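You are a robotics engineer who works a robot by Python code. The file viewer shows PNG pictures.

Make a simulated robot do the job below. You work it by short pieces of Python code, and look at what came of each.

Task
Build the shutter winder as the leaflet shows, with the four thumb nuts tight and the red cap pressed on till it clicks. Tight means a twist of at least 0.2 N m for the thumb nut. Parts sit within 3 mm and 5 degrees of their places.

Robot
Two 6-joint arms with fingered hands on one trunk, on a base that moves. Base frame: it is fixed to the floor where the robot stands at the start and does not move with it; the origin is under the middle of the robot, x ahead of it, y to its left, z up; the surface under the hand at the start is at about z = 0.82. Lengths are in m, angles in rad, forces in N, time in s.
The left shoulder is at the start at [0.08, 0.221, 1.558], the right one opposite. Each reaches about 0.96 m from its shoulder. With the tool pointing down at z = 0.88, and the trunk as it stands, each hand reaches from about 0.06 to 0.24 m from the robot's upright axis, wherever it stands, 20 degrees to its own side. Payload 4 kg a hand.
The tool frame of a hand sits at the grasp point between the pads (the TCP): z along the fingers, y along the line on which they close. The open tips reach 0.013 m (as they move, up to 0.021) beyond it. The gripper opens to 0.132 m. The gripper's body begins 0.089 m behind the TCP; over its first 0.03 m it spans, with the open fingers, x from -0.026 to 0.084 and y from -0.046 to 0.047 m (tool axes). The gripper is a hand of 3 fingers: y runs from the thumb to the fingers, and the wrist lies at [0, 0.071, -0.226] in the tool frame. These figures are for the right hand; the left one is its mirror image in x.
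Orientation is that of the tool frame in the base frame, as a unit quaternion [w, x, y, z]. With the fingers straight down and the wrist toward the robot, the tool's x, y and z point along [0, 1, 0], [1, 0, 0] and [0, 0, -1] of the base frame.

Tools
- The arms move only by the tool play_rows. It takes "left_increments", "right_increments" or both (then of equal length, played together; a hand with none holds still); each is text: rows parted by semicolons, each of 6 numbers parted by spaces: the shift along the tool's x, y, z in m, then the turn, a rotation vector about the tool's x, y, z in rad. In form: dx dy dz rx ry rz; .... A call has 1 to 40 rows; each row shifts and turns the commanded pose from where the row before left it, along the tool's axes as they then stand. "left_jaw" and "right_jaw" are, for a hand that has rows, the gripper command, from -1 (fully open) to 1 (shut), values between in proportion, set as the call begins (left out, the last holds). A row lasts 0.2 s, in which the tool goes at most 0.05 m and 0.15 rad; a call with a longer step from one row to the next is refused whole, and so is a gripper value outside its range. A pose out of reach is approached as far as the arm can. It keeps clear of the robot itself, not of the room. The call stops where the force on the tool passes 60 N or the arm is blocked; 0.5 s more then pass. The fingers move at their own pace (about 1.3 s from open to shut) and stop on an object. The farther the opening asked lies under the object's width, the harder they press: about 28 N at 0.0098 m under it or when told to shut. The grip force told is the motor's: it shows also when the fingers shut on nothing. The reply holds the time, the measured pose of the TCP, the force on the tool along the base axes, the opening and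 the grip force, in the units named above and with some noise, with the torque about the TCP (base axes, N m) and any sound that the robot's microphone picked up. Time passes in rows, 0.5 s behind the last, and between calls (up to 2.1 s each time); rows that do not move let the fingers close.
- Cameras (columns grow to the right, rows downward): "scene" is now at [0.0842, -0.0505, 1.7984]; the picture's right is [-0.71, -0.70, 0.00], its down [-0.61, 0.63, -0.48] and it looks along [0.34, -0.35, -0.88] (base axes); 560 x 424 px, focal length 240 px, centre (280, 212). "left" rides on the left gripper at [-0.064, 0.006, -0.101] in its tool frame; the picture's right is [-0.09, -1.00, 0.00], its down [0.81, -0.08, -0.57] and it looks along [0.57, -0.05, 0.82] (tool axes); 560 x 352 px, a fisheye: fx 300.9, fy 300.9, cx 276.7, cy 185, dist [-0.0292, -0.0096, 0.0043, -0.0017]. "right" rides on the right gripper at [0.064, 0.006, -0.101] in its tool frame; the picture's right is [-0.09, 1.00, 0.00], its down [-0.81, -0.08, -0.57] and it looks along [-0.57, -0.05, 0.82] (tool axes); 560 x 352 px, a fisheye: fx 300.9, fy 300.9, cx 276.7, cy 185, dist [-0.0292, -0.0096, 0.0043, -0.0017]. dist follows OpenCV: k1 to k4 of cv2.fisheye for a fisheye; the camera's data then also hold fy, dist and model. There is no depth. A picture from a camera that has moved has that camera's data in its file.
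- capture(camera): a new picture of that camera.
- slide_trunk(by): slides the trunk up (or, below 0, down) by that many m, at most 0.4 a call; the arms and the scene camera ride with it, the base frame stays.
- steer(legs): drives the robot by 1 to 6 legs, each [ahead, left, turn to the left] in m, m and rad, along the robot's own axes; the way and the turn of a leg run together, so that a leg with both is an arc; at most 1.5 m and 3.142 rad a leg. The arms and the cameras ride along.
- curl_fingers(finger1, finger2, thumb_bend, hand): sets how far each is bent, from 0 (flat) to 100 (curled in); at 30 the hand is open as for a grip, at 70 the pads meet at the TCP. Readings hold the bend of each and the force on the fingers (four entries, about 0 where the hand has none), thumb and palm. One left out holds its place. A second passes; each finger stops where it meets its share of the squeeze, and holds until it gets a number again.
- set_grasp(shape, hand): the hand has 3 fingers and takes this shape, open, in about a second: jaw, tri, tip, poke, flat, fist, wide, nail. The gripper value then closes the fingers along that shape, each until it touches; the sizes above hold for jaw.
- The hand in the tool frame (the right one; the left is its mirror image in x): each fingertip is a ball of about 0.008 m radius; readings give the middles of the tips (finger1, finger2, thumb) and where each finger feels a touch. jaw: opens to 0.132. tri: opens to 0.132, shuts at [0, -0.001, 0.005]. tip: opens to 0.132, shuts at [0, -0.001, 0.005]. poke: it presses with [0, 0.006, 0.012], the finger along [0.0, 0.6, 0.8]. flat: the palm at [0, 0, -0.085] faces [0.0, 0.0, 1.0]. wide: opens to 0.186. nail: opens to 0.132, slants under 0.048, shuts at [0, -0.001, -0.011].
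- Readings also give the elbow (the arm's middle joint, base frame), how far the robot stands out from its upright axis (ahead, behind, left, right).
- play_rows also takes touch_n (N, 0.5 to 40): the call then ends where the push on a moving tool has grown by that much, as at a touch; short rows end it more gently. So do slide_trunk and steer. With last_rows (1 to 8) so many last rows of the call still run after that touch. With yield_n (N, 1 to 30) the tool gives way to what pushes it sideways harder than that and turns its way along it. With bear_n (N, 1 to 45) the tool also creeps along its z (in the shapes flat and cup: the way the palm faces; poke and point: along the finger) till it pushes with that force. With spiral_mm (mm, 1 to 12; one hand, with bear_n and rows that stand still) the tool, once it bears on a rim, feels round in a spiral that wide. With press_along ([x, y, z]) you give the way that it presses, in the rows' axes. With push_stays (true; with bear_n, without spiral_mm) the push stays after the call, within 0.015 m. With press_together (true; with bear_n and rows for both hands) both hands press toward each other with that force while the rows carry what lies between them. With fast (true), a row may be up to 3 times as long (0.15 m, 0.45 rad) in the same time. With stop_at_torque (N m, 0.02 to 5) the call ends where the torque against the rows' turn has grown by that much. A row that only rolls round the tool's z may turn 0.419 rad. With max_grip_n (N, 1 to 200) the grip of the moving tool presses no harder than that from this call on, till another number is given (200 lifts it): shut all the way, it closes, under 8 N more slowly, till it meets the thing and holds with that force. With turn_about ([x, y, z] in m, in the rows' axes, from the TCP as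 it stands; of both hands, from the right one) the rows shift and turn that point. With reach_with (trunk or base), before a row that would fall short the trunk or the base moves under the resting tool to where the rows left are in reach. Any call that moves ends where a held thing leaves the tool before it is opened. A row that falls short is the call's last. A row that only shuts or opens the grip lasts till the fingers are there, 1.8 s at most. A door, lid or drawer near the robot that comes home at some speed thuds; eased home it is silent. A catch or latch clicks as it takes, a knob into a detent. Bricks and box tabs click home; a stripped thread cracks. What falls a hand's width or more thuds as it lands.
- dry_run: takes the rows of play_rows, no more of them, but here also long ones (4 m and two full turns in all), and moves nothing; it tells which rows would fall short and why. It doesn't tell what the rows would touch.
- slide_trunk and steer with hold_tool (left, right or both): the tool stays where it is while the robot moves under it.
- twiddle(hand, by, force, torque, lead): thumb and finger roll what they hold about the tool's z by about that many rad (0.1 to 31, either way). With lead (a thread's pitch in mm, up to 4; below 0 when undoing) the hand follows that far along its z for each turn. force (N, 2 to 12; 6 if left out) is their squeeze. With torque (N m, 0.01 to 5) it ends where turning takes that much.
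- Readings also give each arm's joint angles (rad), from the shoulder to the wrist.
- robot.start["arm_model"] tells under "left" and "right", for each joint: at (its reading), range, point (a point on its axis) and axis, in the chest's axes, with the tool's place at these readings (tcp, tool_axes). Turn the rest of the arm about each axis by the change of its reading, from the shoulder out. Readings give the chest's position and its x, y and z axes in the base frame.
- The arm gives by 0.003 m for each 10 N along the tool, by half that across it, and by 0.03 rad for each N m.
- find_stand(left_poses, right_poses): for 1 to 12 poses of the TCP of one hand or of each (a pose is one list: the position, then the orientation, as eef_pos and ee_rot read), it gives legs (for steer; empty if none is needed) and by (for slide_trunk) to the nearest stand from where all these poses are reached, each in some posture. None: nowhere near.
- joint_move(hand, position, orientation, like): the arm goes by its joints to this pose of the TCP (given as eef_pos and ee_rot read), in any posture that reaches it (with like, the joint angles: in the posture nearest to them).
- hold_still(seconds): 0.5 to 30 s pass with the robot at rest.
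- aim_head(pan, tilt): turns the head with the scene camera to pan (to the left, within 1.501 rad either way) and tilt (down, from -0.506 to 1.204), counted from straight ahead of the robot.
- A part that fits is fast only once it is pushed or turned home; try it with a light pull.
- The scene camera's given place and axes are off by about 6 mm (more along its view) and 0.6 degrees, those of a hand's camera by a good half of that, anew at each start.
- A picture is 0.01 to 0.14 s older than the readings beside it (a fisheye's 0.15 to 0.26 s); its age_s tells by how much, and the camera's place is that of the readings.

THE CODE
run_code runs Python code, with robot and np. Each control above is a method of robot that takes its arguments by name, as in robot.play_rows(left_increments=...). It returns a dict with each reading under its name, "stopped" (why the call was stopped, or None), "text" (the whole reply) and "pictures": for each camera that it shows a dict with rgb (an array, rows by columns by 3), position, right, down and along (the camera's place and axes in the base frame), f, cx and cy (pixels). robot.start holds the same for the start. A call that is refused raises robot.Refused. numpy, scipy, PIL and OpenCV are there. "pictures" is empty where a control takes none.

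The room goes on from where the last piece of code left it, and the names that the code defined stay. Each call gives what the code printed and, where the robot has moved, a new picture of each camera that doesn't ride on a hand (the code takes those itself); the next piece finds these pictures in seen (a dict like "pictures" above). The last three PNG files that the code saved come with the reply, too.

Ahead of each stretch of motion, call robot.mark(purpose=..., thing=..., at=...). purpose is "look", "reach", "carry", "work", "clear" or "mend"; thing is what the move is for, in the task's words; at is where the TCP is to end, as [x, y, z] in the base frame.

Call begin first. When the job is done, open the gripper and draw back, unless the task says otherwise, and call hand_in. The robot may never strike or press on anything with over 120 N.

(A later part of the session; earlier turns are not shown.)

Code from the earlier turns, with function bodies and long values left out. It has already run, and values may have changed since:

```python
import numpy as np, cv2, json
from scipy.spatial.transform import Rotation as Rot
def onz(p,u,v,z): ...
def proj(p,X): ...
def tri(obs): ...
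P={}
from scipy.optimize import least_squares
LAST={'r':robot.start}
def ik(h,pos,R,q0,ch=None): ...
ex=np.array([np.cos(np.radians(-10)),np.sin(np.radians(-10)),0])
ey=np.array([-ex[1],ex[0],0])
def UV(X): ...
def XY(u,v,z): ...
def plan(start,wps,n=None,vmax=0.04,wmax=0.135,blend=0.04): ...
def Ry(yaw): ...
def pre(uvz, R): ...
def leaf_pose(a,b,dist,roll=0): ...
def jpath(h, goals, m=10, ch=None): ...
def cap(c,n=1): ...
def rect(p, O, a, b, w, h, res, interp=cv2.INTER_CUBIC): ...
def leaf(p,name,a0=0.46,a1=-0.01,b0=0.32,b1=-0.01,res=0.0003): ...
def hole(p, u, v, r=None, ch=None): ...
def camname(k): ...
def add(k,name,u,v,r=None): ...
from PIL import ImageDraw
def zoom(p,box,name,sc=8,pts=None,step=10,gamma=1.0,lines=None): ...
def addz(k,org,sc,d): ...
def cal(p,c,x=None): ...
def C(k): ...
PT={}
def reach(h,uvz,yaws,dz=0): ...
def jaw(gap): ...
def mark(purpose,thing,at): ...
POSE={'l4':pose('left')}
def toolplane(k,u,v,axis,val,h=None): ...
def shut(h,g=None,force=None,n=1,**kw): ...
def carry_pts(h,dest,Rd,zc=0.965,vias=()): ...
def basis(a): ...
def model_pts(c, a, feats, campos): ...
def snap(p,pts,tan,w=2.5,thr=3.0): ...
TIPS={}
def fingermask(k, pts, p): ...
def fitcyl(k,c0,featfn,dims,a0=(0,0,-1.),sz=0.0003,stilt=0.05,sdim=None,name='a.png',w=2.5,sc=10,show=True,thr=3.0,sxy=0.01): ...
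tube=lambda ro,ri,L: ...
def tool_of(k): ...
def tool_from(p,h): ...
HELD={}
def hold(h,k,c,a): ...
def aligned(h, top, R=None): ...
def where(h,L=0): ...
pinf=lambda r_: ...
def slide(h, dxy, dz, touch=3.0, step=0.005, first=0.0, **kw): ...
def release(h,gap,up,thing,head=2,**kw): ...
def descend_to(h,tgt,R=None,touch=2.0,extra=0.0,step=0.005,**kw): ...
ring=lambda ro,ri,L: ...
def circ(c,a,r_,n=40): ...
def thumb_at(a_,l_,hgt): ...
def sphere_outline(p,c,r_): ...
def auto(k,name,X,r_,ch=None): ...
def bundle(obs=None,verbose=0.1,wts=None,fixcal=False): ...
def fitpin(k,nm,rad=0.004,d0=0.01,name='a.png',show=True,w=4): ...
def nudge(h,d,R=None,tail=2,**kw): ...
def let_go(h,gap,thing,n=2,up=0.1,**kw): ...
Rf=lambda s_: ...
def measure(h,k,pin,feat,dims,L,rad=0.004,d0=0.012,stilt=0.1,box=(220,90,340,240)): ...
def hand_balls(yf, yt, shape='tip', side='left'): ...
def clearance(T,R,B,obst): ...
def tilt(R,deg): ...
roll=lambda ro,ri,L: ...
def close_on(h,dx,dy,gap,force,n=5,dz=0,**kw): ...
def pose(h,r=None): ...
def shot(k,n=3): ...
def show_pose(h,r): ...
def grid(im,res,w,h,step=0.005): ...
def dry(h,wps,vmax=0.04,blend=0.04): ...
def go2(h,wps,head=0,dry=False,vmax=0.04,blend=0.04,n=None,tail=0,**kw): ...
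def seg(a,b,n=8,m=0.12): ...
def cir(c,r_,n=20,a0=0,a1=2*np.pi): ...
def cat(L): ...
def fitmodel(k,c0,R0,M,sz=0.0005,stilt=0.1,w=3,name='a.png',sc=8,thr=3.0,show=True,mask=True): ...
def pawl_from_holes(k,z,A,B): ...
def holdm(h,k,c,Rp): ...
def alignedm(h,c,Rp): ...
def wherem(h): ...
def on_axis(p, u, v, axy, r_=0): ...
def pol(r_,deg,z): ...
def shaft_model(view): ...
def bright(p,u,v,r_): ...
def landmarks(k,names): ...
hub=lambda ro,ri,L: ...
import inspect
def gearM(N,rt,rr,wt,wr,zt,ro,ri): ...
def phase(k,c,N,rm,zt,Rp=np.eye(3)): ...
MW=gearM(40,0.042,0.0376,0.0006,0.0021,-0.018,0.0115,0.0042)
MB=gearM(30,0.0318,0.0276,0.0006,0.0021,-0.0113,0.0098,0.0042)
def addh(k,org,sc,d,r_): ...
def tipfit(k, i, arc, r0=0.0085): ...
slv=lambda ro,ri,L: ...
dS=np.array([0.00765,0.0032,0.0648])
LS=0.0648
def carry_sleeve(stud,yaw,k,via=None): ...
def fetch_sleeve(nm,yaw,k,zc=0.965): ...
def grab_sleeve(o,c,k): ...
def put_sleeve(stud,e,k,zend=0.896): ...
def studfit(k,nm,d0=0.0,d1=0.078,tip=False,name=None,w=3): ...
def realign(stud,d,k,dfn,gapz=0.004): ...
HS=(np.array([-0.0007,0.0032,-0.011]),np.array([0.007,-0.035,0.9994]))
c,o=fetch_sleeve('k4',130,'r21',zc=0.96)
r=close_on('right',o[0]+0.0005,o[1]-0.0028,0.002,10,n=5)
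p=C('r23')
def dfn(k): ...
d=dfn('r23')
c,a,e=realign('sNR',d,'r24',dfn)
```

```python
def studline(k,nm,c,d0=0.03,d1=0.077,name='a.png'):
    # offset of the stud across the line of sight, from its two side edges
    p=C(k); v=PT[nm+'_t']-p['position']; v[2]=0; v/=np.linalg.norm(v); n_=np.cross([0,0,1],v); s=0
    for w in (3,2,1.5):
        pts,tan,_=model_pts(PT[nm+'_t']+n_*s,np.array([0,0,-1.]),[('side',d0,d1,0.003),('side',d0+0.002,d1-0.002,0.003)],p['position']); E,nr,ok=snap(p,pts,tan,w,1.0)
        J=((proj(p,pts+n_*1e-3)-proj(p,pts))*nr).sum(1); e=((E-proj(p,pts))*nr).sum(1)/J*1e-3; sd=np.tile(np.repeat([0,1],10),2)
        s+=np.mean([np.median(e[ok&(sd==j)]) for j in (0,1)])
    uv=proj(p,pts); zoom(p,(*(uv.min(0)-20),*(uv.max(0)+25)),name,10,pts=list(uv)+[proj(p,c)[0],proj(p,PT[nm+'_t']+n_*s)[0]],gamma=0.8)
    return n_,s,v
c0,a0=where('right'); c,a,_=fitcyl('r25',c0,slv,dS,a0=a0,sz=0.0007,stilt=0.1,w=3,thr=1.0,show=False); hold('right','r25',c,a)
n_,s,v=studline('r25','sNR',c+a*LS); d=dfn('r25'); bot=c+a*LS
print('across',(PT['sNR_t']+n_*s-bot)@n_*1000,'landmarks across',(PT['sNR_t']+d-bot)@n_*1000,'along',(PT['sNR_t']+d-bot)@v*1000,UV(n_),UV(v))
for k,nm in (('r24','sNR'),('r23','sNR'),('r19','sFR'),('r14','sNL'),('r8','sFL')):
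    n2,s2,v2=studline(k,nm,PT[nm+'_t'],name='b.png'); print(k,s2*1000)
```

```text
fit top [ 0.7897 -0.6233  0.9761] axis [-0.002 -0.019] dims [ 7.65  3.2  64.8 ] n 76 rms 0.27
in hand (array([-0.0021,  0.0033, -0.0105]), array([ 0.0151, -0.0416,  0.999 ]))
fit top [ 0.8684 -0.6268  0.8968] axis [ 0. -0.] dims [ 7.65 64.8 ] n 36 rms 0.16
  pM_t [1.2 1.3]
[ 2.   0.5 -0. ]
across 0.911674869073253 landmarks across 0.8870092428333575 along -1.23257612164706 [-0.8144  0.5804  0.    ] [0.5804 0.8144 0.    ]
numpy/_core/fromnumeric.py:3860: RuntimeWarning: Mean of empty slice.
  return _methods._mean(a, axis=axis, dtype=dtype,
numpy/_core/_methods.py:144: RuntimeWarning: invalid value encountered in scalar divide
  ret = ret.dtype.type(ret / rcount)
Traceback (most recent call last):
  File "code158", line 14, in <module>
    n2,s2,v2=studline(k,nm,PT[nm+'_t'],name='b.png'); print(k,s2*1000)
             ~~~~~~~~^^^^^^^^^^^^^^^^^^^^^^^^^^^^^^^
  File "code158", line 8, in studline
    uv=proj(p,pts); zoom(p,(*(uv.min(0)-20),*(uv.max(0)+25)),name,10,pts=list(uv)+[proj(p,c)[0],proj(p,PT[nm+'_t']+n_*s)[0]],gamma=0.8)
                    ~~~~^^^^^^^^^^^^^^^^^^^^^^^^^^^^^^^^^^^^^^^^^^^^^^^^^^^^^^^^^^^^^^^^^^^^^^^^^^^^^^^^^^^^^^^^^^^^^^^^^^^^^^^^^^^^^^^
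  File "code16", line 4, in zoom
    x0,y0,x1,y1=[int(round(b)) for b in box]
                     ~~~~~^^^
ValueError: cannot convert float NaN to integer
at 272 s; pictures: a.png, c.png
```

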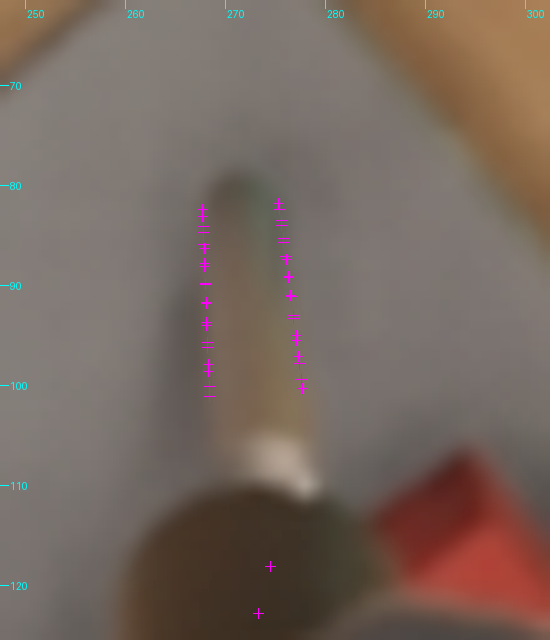

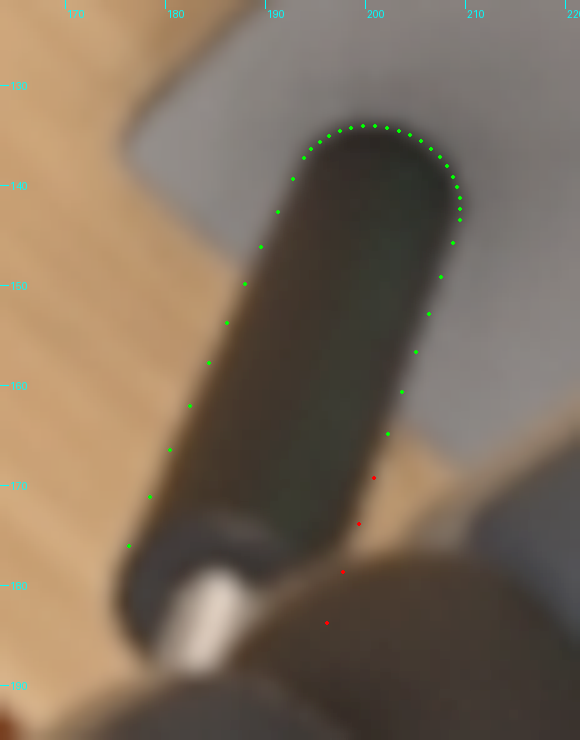

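```python
tgt=bot+n_*0.0012+v*(-0.0011); tgt[2]=PT['sNR_t'][2]+0.002
Tt,Rt=aligned('right',tgt+[0,0,LS]); mark('mend','black sleeve',np.r_[Tt[:2],0.892])
r=nudge('right',Tt-pose('right')[0],Rt,tail=2)
shot('r26'); c0,a0=where('right'); c,a,_=fitcyl('r26',c0,slv,dS,a0=a0,sz=0.0004,stilt=0.1,w=3,thr=1.0,show=False); hold('right','r26',c,a)
bot=c+a*LS; n_,s,v=studline('r26','sNR',bot); d=dfn('r26')
print('across',(PT['sNR_t']+n_*s-bot)@n_*1000,'landmarks across',(PT['sNR_t']+d-bot)@n_*1000,'along',(PT['sNR_t']+d-bot)@v*1000,bot[2])
```

```text
t 272.5 None asked [-1.7 -1.2  2.3] moved [-3.6 -0.4  3.8] F [-0.6, 1.0, -0.7]
fit top [ 0.786  -0.6242  0.9801] axis [-0.004  0.004] dims [ 7.65  3.2  64.8 ] n 77 rms 0.26
in hand (array([-0.0017,  0.0033, -0.0106]), array([ 0.013 , -0.0388,  0.9992]))
fit top [ 0.8679 -0.6251  0.8968] axis [ 0. -0.] dims [ 7.65 64.8 ] n 36 rms 0.12
  pM_t [0.9 4.6]
[ 1.5  2.3 -0. ]
across -1.182983126388236 landmarks across -0.777884796842657 along 2.46785033886032 0.9153074261979478
at 273 s; pictures: scene, a.png, c.png
```

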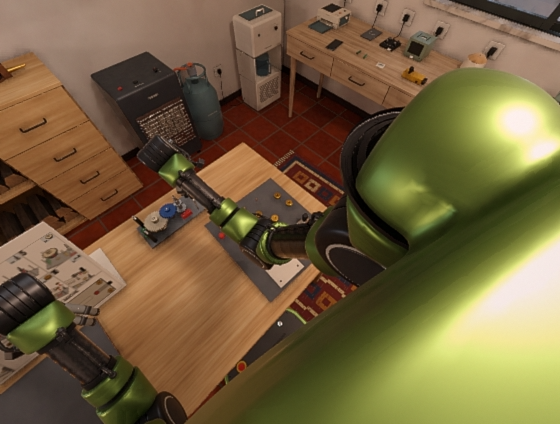

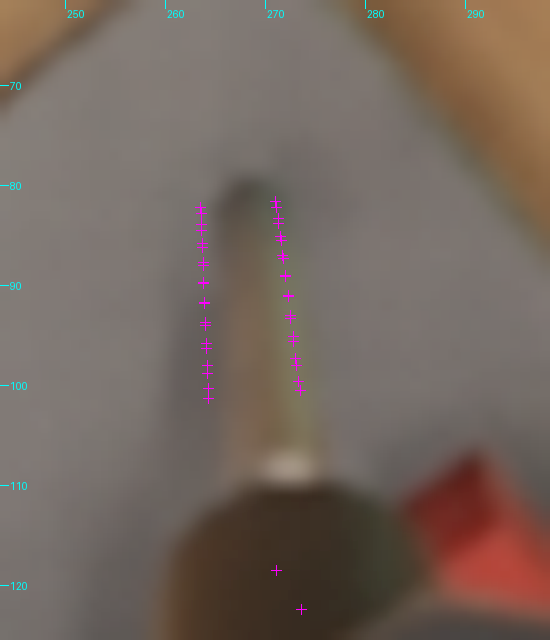

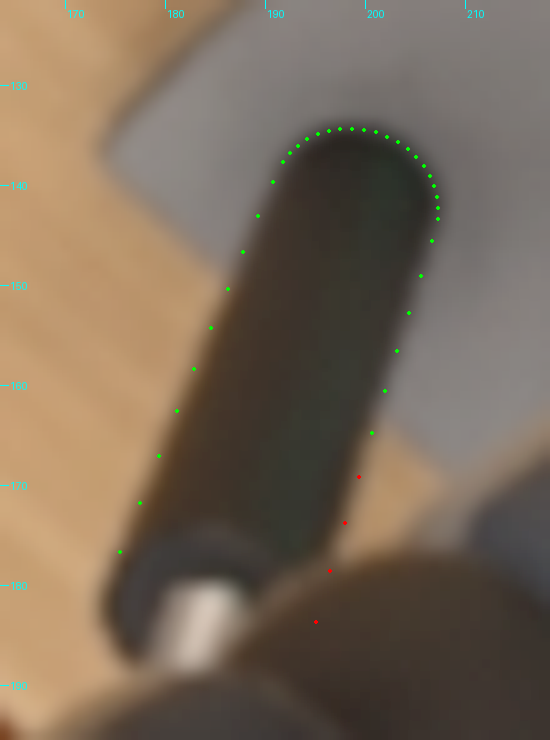

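```python
def handmask(k,pts,p,shape='tip',grow=0.0025,extra=()):
    T,R=POSE[k]; tp=np.array(TIPS[k]); B=hand_balls(tp[:2,1].mean(),-tp[2,1],shape,camname(k))[:81]
    X=T+B[:,:3]@R.T; rad=B[:,3]+grow
    for c_,r_ in extra: X=np.vstack([X,c_]); rad=np.r_[rad,r_+grow]
    o=p['position']; d=pts-o; L=np.linalg.norm(d,axis=1); d=d/L[:,None]; Q=X-o; al=d@Q.T; dist2=(Q**2).sum(1)[None]-al**2
    return ((dist2<rad[None]**2)&(al<L[:,None])).any(1)
def place(M,c,head): 
    Rz=Rot.from_euler('z',np.radians(head-10)).as_matrix(); return c+M[0]@Rz.T,M[1]@Rz.T
def works_edges(p,parts):
    L=[]; dn=np.array([0,0,-1.])
    for n_ in parts:
        if n_=='blue': L.append(place(MB,np.r_[PT['pM_t'][:2],0.8952],18.4))
        elif n_=='white':
            X,Tn=place(MW,np.r_[PT['pL_t'][:2],0.8918],9.9); ok=np.linalg.norm((X-PT['pM_t'])[:,:2],axis=1)>0.037; L.append((X[ok],Tn[ok]))
        else: L.append(model_pts(PT[n_+'_b']+[0,0,LS],dn,[('near',LS,0.00765),('side',0.004,LS-0.002,0.00765),('side',0.007,LS-0.005,0.00765),('full',0.0003,0.00765)],p['position'])[:2])
    return cat(L)
def register(k,M,shape='tip',extra=(),name='a.png',w=4,sp=0.002,thr=2.0,sc=4,x0=None):
    p0=C(k); X,Tn=M(p0) if callable(M) else M; x=np.zeros(3) if x0 is None else x0; hid=handmask(k,X,p0,shape,extra=extra)
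    def pp(x): q=dict(p0); q['position']=p0['position']+x; return q
    snap(p0,X[:2],Tn[:2])
    for it in range(6):
        E,nr,ok=snap(pp(x),X,Tn,w if it<2 else (2 if it<4 else 1.25),thr); ok&=~hid
        s_=least_squares(lambda x:np.r_[(((proj(pp(x),X)-E)*nr).sum(1)/0.4)[ok],3*x/sp],x,loss='cauchy',x_scale=1e-3); x=s_.x
    uv=proj(pp(x),X)
    if name:
        vis=uv[ok]; lo=np.maximum(vis.min(0)-15,0); hi=np.minimum(vis.max(0)+15,[560,352]); x0_,y0=np.round(lo).astype(int); im=zoom(p0,(x0_,y0,*hi),None,sc,gamma=0.7); d=ImageDraw.Draw(im)
        for q,o,h_ in zip(uv,ok,hid):
            if h_: continue
            X_,Y=(q-[x0_,y0]+0.5)*sc; d.ellipse([X_-1,Y-1,X_+1,Y+1],fill=(0,255,0) if o else (255,0,0))
        im.save(name)
    sd=np.sqrt(np.diag(np.linalg.inv(s_.jac.T@s_.jac)))
    print(k,'camera shift',np.round(UV(x)*1000,1),'sd',np.round(sd*1000,2),'n',ok.sum(),'res',np.round(np.median(np.abs(s_.fun[:ok.sum()]))*0.4,2)); return x
def sleeve_off(k,stud,parts,name='a.png'):
    T,R=POSE[k]; ch,ah=HELD['right']; c,a,_=fitcyl(k,T+R@ch,slv,dS,a0=R@ah,sz=0.0002,stilt=0.1,w=3,thr=1.0,show=False)
    x=register(k,lambda p:works_edges(p,parts),extra=[(c+a*t,0.008) for t in np.linspace(0,LS,12)],name=name,sc=5)
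    e=PT[stud+'_t']-(c+a*LS+x); print('  stud-bottom',np.round(UV(e)*1000,1),'tool',np.round(R.T@e*1000,1)); return e
for k in ('r24','r25','r26'): e=sleeve_off(k,'sNR',['blue','white','sFR','sFL'],name={'r24':'a.png','r25':'b.png','r26':'c.png'}[k])
```

```text
fit top [ 0.7878 -0.6252  0.9816] axis [0.001 0.005] dims [ 7.65  3.2  64.8 ] n 76 rms 0.2
r24 camera shift [-0.2  0.5  0.3] sd [0.13 0.08 0.16] n 229 res 0.41
  stud-bottom [-1.1 -1.5 -5.3] tool [ 1.9 -0.2  5.3]
fit top [ 0.7897 -0.6234  0.9763] axis [-0.001 -0.018] dims [ 7.65  3.2  64.8 ] n 77 rms 0.25
r25 camera shift [-1.1 -0.2  0.8] sd [0.14 0.09 0.18] n 202 res 0.34
  stud-bottom [-1.9 -1.2 -0.6] tool [2.1 0.9 0.6]
fit top [ 0.7859 -0.6242  0.9801] axis [-0.004  0.004] dims [ 7.65  3.2  64.8 ] n 77 rms 0.26
r26 camera shift [ 0.3 -1.5 -2. ] sd [0.15 0.1  0.18] n 230 res 0.4
  stud-bottom [ 0.7 -0.4 -1.6] tool [-0.  -0.8  1.6]
at 273 s; pictures: a.png, b.png, c.png
```

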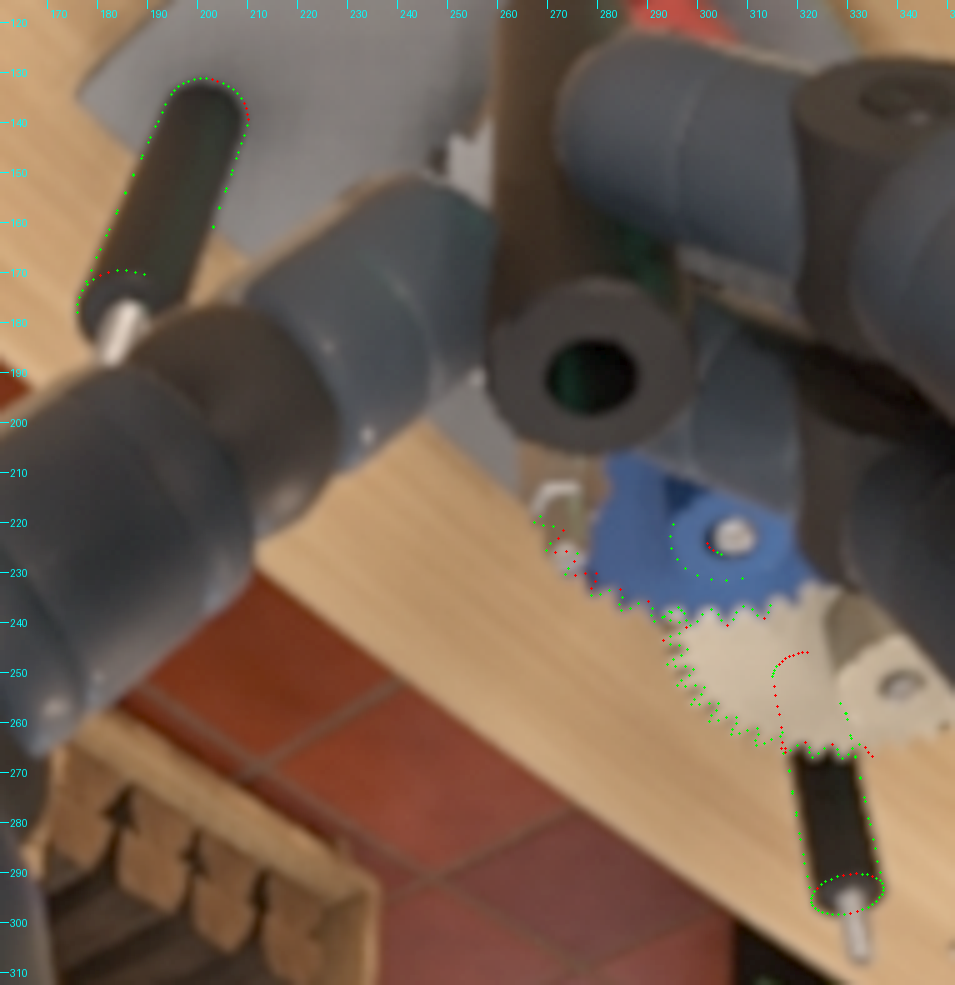

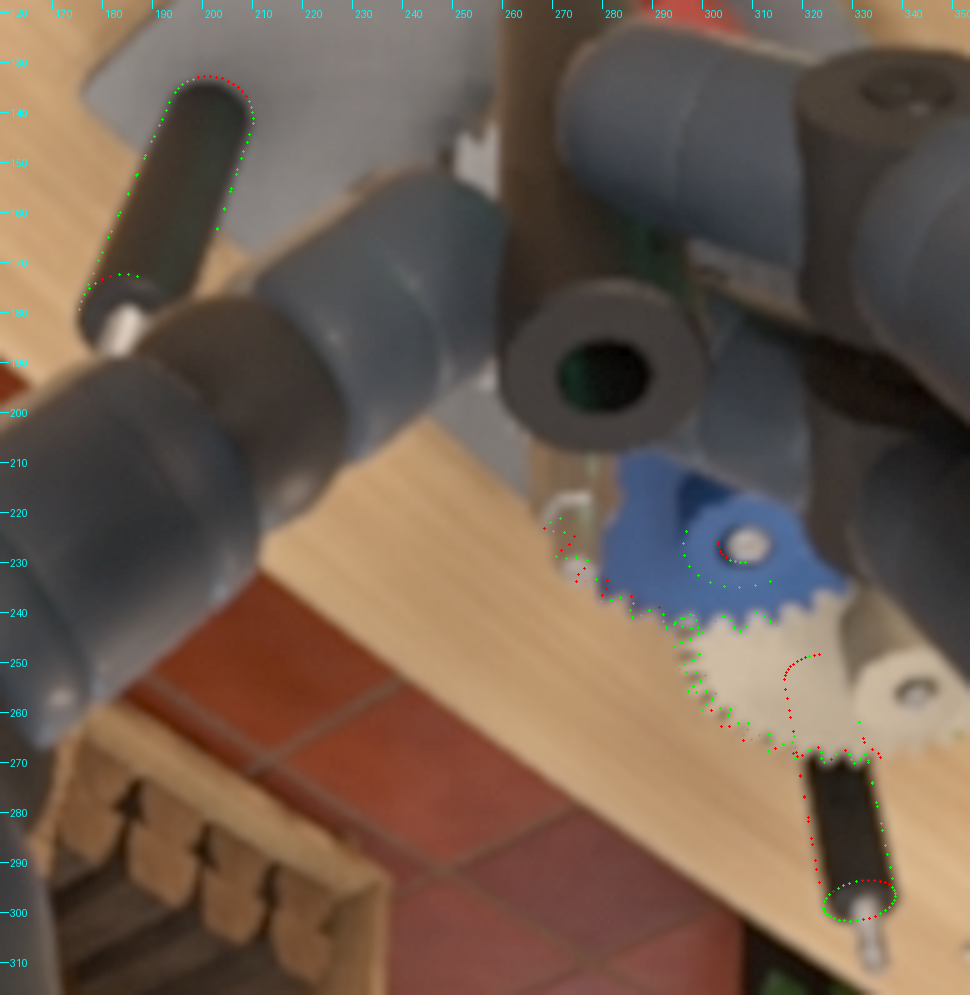

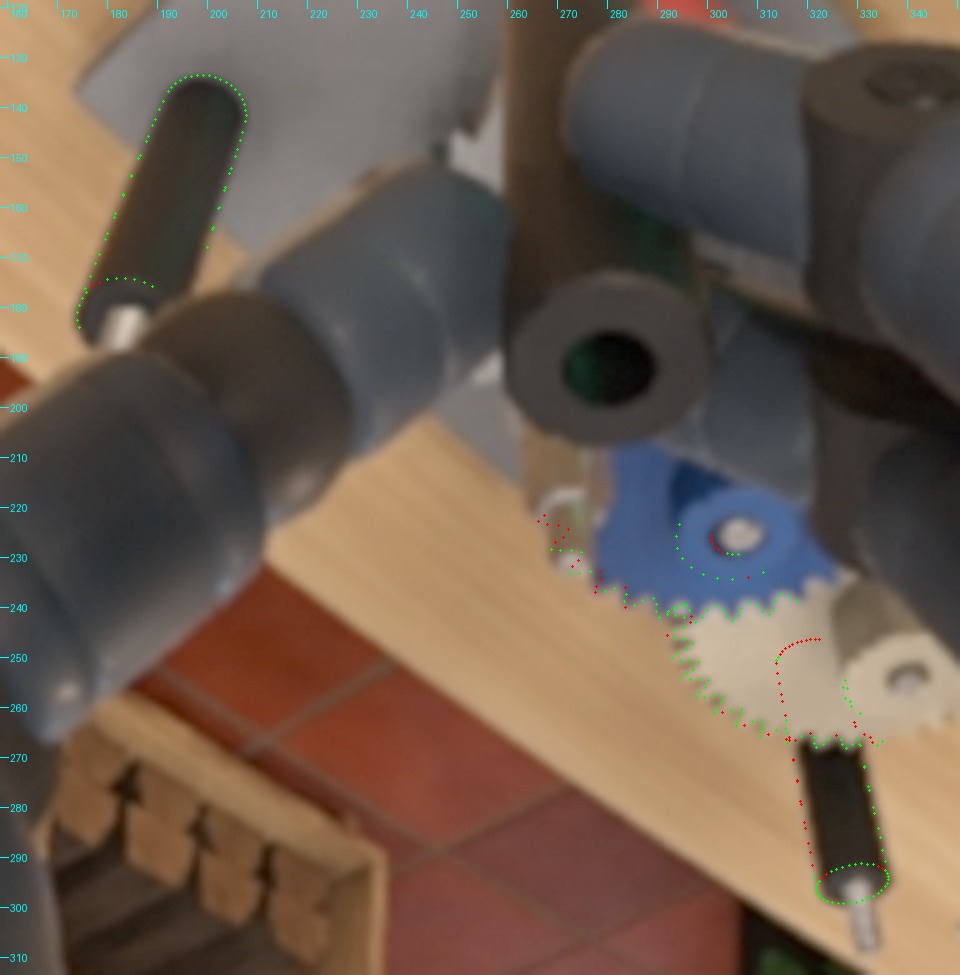

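```python
R=pose('right')[1]; mark('carry','black sleeve',np.r_[pose('right')[0][:2],0.892])
print(put_sleeve('sNR',R@np.array([-0.0004,-0.0005,0]),'r27',zend=0.892))
```

```text
t 276.6 stopped None
right uvz [ 0.7878 -0.6267  0.8904] yaw 144.6 tilt [-0.032  0.036] F [1.2, 0.2, 0.7] T [0.01, 0.0, -0.04] gap 0.008 gf 9.8
moved [  0.4403   0.3823 -78.9   ]
[5.8, 7.1, 0.0, 0.0, 8.6, 0.1]
fit top [ 0.7867 -0.6237  0.9013] axis [-0.009 -0.004] dims [ 7.65  3.2  64.8 ] n 57 rms 0.19
released 277.8 0.0259 [0.1, 0.1, 0.0, 0.0, 0.0, 0.0]
fit top [ 0.7869 -0.6241  0.8965] axis [-0.    -0.011] dims [ 7.65  3.2  64.8 ] n 79 rms 0.19
True
at 278 s; pictures: scene, a.png
```

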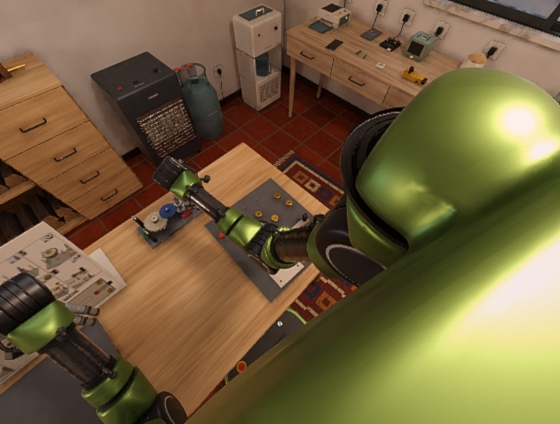

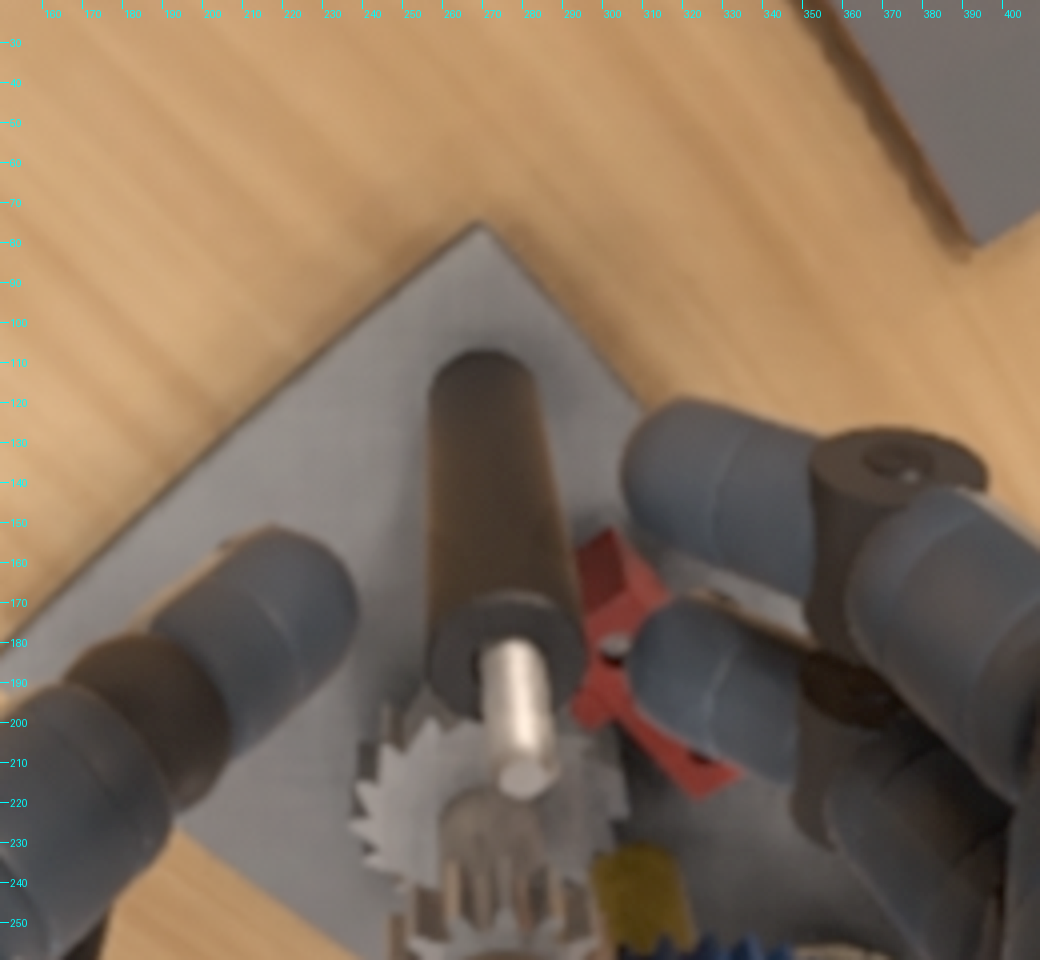

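```python
zoom(P['r4'],(390,0,560,150),'a.png',7,gamma=1.3); zoom(P['r16'],(390,0,560,160),'b.png',7,gamma=1.3); zoom(P['l88'],(0,170,80,290),'c.png',8,gamma=1.3)
```

```text
at 278 s; pictures: a.png, b.png, c.png
```

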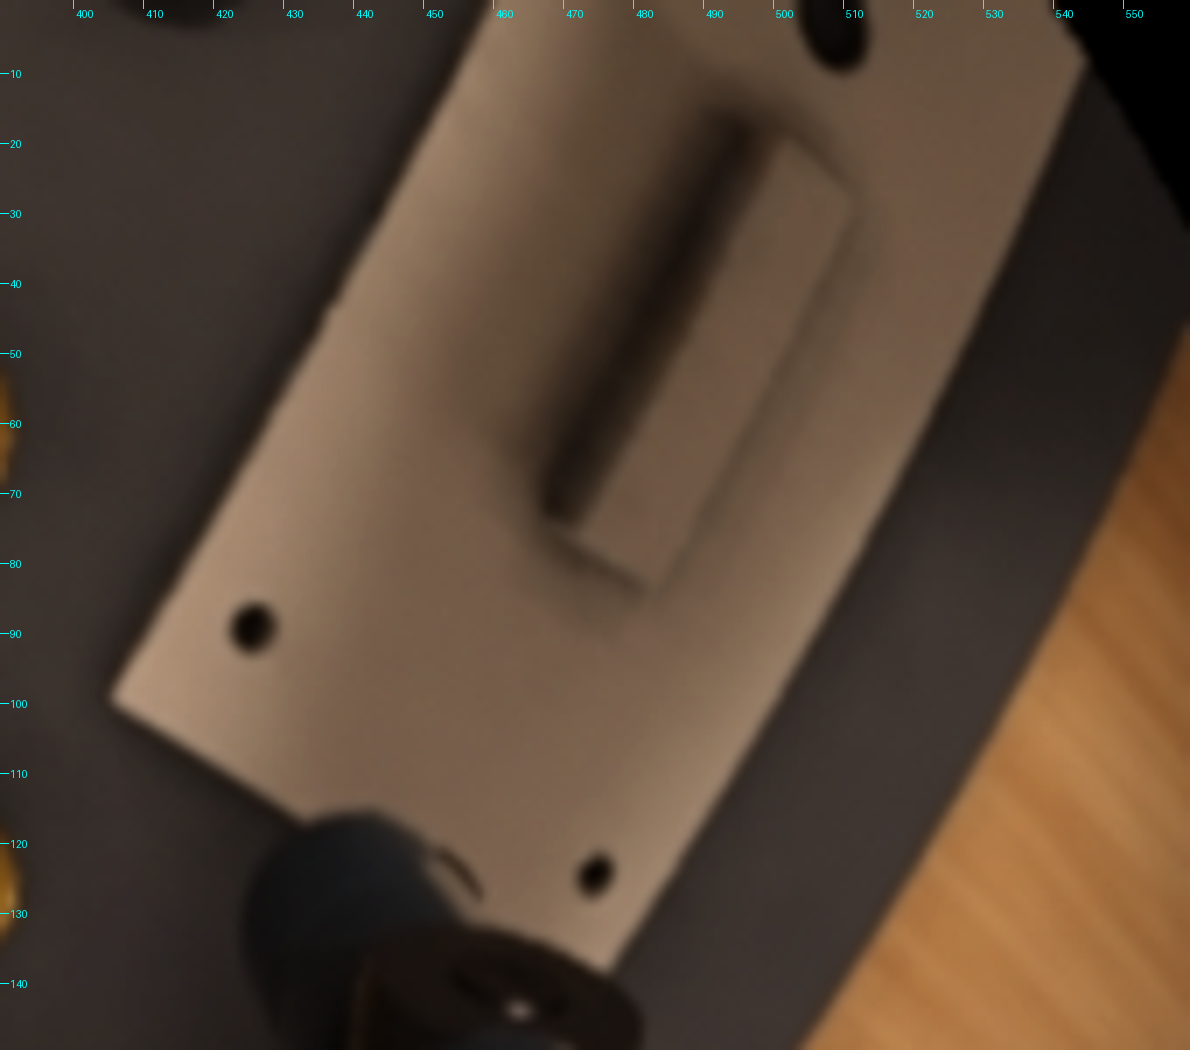

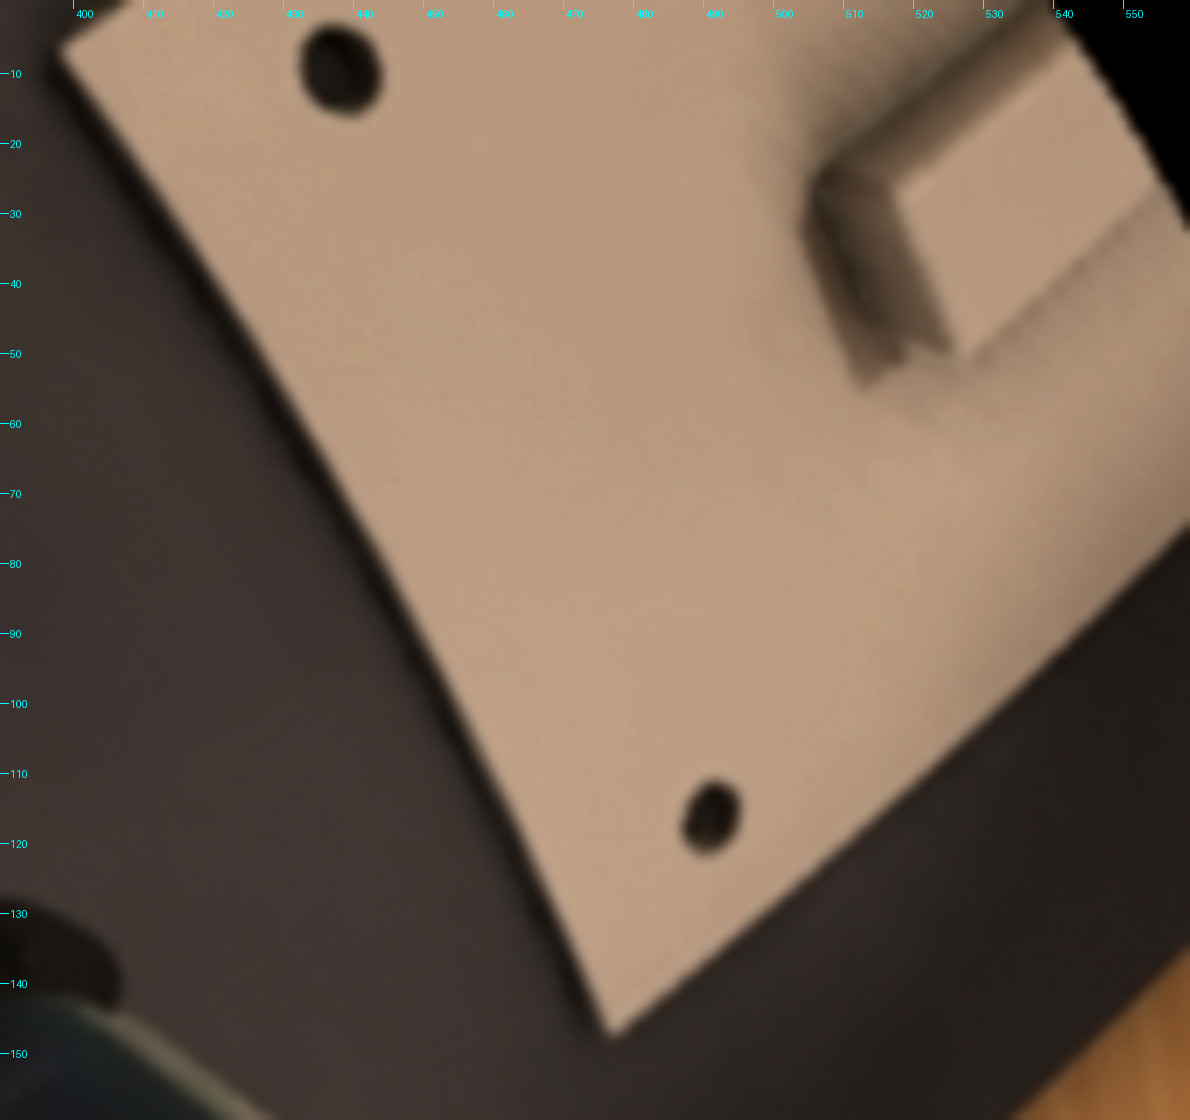

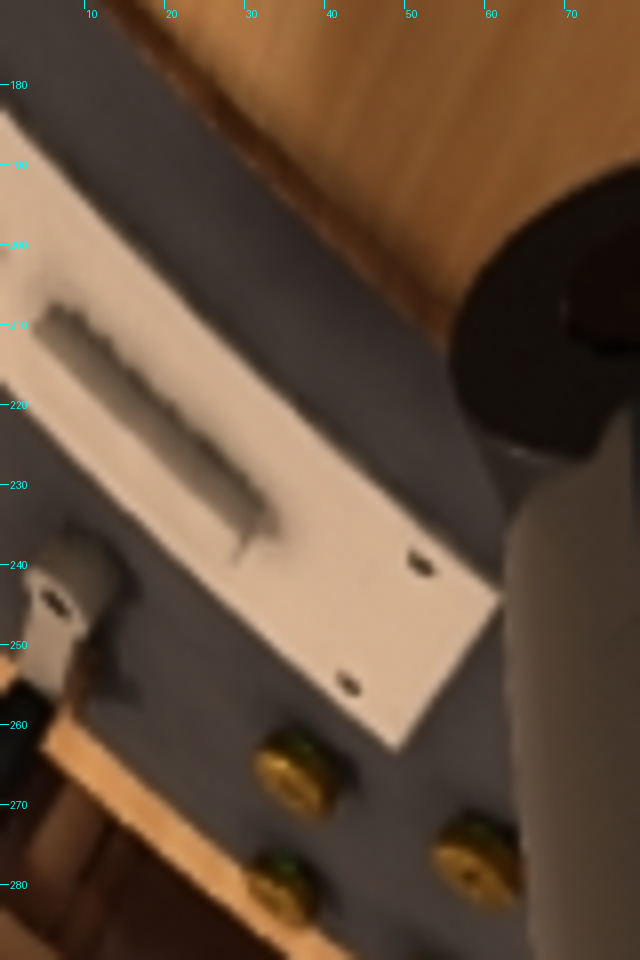

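```python
f=lambda k,org,sc,X,Y:(C(k),org[0]+X/sc-0.5,org[1]+Y/sc-0.5)
cA,cB=PT['cA'],PT['cB']; yv=(cB-cA); yv[2]=0; yv/=np.linalg.norm(yv); xv=np.cross(yv,[0,0,1.]); cc=(cA+cB)/2-0.095*xv
print('centre',UV(cc),'heading',np.degrees(np.arctan2(xv@ey,xv@ex)))
loc=lambda X:np.round(np.array([(X-cc)@xv,(X-cc)@yv,X[2]-cc[2]])*1000,1)
A=tri([f('r4',(390,0),7,575,540),f('r16',(390,0),7,897,196),f('l88',(0,170),8,236,563)]); print(loc(A[0]),A[1:])
Bq=tri([f('r4',(390,0),7,652,592),f('r16',(390,0),7,958,360),f('l88',(0,170),8,250,532)]); print(loc(Bq[0]),Bq[1:])
zr=(A[0][2]+Bq[0][2])/2
for q in ((785,138),(853,196)): print(loc(onz(*f('r4',(390,0),7,*q),zr)))
for k,q in (('r4',(108,698)),('r4',(836,25)),('r16',(58,50)),('r16',(610,1040)),('r16',(341,70)),('r16',(711,817))): print(k,loc(onz(*f(k,(390,0),7,*q),cc[2])))
# works in the stud frame
S4=[PT[n_+'_t'] for n_ in ('sNL','sFL','sNR','sFR')]; cs=np.mean(S4,0); xs=(S4[0]+S4[1]-S4[2]-S4[3]); xs[2]=0; xs/=np.linalg.norm(xs); ys=np.cross([0,0,1.],xs)
print(UV(cs),np.degrees(np.arctan2(xs@ey,xs@ex)))
for n_ in ('sNL_t','sFL_t','sNR_t','sFR_t','pL_t','pM_t','pR_t'): print(n_,np.round(np.array([(PT[n_]-cs)@xs,(PT[n_]-cs)@ys])*1000,1))
```

```text
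centre [ 0.4527 -0.6937  0.8312] heading -3.8526386242473527
[54.8 -7.9 12.2] ([array([ 0.1, -0.3]), array([-1.6,  1.2]), array([-0.6,  0. ])],)
[53.9  9.6 11.4] ([array([-0.7,  0.3]), array([-1. ,  1.3]), array([-0.9, -0.3])],)
[-19.6  -7.3  11.8]
[-21.7   9.1  11.8]
r4 [114.4 -53.7   0. ]
r4 [-48.6   1.7   0. ]
r16 [114.5 -54.2   0. ]
r16 [114.9  54.8   0. ]
r16 [ 94.3 -40.    0. ]
r16 [94.6 40.3  0. ]
[ 0.8283 -0.5316  0.9117] 88.92128506212873
sNL_t [94.9 40.2]
sFL_t [ 95.1 -40.2]
sNR_t [-95.   39.9]
sFR_t [-94.9 -39.9]
pL_t [49.7  0.3]
pM_t [-4.3  0.2]
pR_t [-48.4   0.2]
at 278 s; pictures: none, as the robot has not moved
```

```python
zoom(P['l80'],(0,185,70,280),'a.png',10,gamma=0.7); zoom(P['l88'],(0,225,50,290),'b.png',12,gamma=0.7)
HC=-3.85; Rr=Ry(HC+90); Tr=cc+0.002*xv+[0,0,0.0165]
T,R=pose('right')
wps=[(np.r_[T[:2],0.955],R),(XY(0.60,-0.67,0.935),Ry(115)),(XY(0.49,-0.69,0.885),Ry(95)),(Tr+[0,0,0.02],Rr),(Tr,Rr)]
dry('right',wps,blend=0.025)
for z in (0.845,0.865,0.885): print(z,reach('right',(0.4547,-0.694,z),[86,90,95,100]))
ps=plan(pose('right'),wps,None,0.04,0.135,0.025); q=np.array(LAST['r']['right_joint angles'])
for p_,R_ in ps: q,e_,m=ik('right',p_,R_,q,None); print(np.round(UV(p_),3),np.round(q,2),round(m,2))
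```

```text
13 maxerr 0.0000 minmargin 0.11(end 0.14) elbow zmin 1.033 qend [-0.18 -0.38  0.    2.14 -0.7  -1.87 -1.5 ] 
   every row is in reach
0.845 86:0.14(el2.13 j7 -1.5) 90:0.19(el2.14 j7 -1.5) 95:0.25(el2.15 j7 -1.6) 100:0.31(el2.16 j7 -1.7)
0.865 86:0.10(el2.19 j7 -1.5) 90:0.14(el2.20 j7 -1.6) 95:0.20(el2.21 j7 -1.6) 100:0.26(el2.22 j7 -1.7)
0.885 86:0.05(el2.24 j7 -1.6) 90:0.10(el2.25 j7 -1.6) 95:0.16(el2.26 j7 -1.7) 100:0.21(el2.27 j7 -1.7)
[ 0.787 -0.627  0.904] [-0.14  0.39  0.    1.45 -0.42 -1.35 -2.39] 0.61
[ 0.787 -0.627  0.932] [-0.14  0.41  0.    1.51 -0.41 -1.42 -2.43] 0.58
[ 0.762 -0.633  0.952] [-0.15  0.36  0.    1.65 -0.45 -1.53 -2.4 ] 0.48
[ 0.724 -0.641  0.948] [-0.15  0.27  0.    1.76 -0.51 -1.59 -2.33] 0.41
[ 0.687 -0.65   0.944] [-0.16  0.18  0.    1.87 -0.56 -1.65 -2.26] 0.35
[ 0.65  -0.659  0.94 ] [-0.16  0.1   0.    1.96 -0.61 -1.71 -2.18] 0.29
[ 0.613 -0.667  0.936] [-0.17  0.01  0.    2.05 -0.66 -1.77 -2.11] 0.24
[ 0.577 -0.674  0.924] [-0.17 -0.08  0.    2.11 -0.69 -1.8  -2.01] 0.2
[ 0.542 -0.681  0.909] [-0.18 -0.17  0.    2.15 -0.71 -1.83 -1.9 ] 0.17
[ 0.508 -0.687  0.893] [-0.18 -0.25  0.    2.17 -0.72 -1.86 -1.78] 0.15
[ 0.474 -0.692  0.877] [-0.18 -0.33  0.    2.19 -0.72 -1.89 -1.64] 0.12
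[ 0.455 -0.694  0.861] [-0.18 -0.38  0.    2.18 -0.7  -1.9  -1.53] 0.11
[ 0.455 -0.694  0.848] [-0.18 -0.38  0.    2.14 -0.7  -1.87 -1.5 ] 0.14
at 278 s; pictures: scene, a.png, b.png
```

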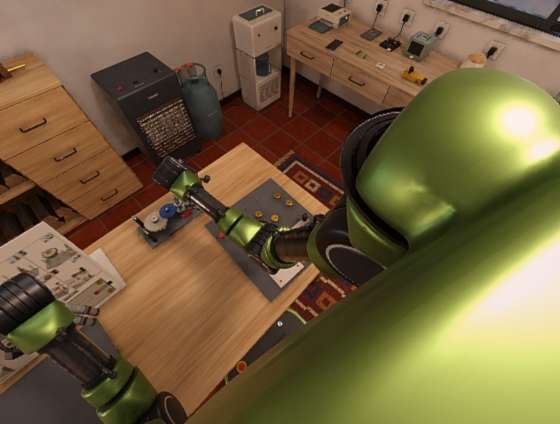

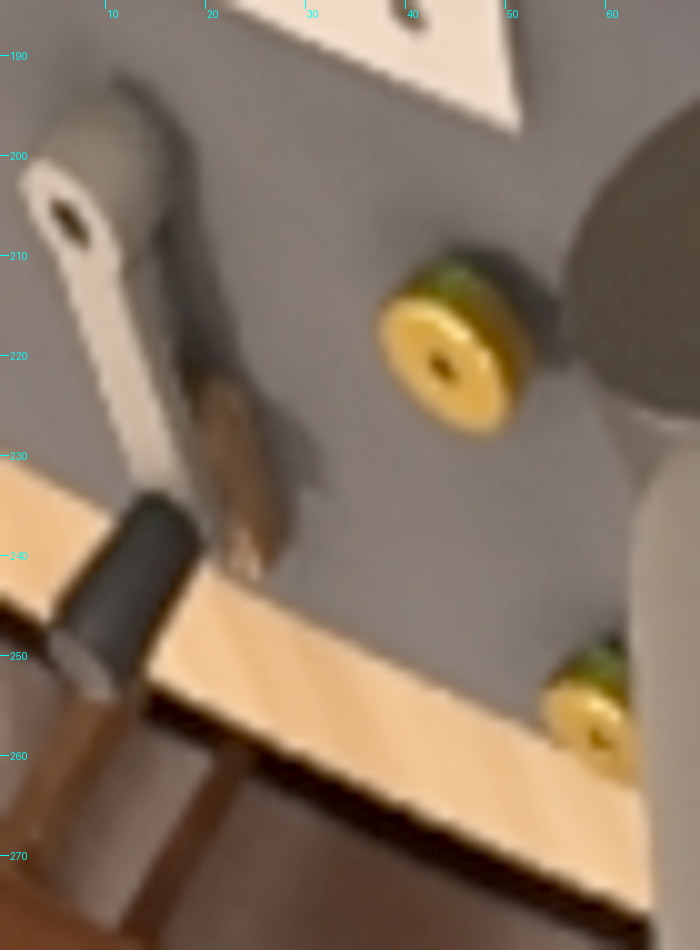

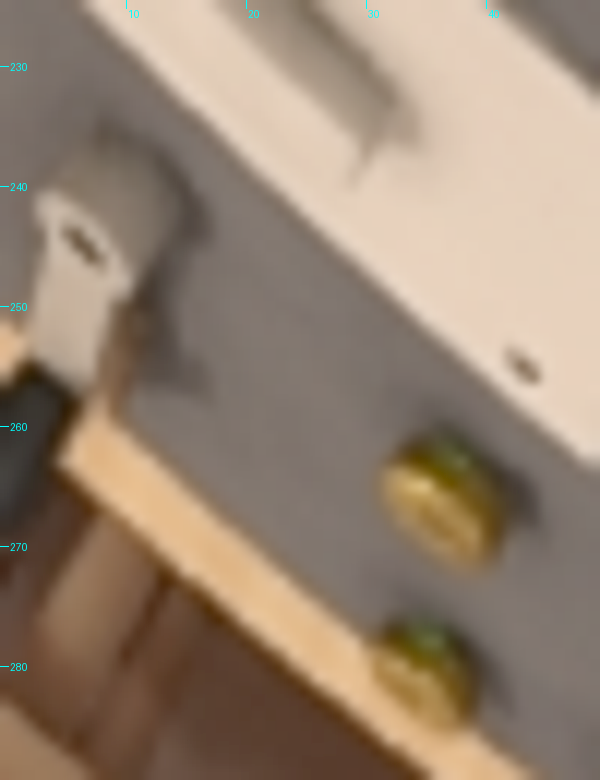

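```python
Hh=tri([f('l80',(0,185),10,70,222),f('l88',(0,225),12,82,245)]); print(UV(Hh[0]),Hh[1:])
Kb=onz(*f('l80',(0,185),10,162,530),Hh[0][2]); print('knob base',UV(Kb))
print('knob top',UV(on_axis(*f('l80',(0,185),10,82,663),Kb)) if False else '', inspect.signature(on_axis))
for z in (0.88,0.89,0.90): print(z,UV(onz(*f('l80',(0,185),10,82,663),z)))
PT['crank']=Hh[0]; PT['knob']=Kb
cp=tri([(C('r18'),503.2,39.5),(C('l80'),75.8,118.2),(C('l70'),54.3,166.5)]); print('cap',UV(cp[0]),cp[1:]); PT['cap']=cp[0]
```

```text
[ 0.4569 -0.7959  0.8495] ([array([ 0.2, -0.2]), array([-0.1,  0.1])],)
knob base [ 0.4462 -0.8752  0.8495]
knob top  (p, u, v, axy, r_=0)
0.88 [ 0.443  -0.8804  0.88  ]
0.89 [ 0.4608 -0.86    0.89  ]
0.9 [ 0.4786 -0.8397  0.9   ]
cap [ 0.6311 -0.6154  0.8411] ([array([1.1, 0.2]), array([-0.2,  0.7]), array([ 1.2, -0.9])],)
at 278 s; pictures: none, as the robot has not moved
```

```python
Tr=cc+0.003*xv+[0,0,0.0175]
T,R=pose('right')
wps=[(np.r_[T[:2],0.955],R),(XY(0.60,-0.67,0.935),Ry(115)),(XY(0.49,-0.69,0.89),Ry(95)),(Tr+[0,0,0.024],Rr),(Tr,Rr)]
mark('reach','cover plate',Tr)
r=go2('right',wps,blend=0.02,tail=3,right_jaw=jaw(0.036))
print(r['right_fingertips'],r['right_joint angles'])
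shot('r28'); zoom(P['r28'],(0,0,560,352),'a.png',3,gamma=1.0)
```

```text
t 281.1 stopped None
right uvz [ 0.455  -0.6963  0.8501] yaw 86.2 tilt [ 0.002 -0.004] F [-1.2, 0.4, 0.4] T [-0.01, -0.03, 0.02] gap 0.0353 gf 0.0
  err mm [-0.6 -2.4  1.4] maxerr 0.0000 minmargin 0.10(end 0.14) elbow zmin 1.033 qend [-0.18 -0.38  0.    2.14 -0.7  -1.87 -1.51]
[[0.0122, 0.0259, 0.0049], [-0.0124, 0.026, 0.0062], [0.0001, -0.0271, 0.0041]] [-0.187, -0.389, 0.0, 2.154, -0.702, -1.874, -1.506]
at 281 s; pictures: scene, a.png
```

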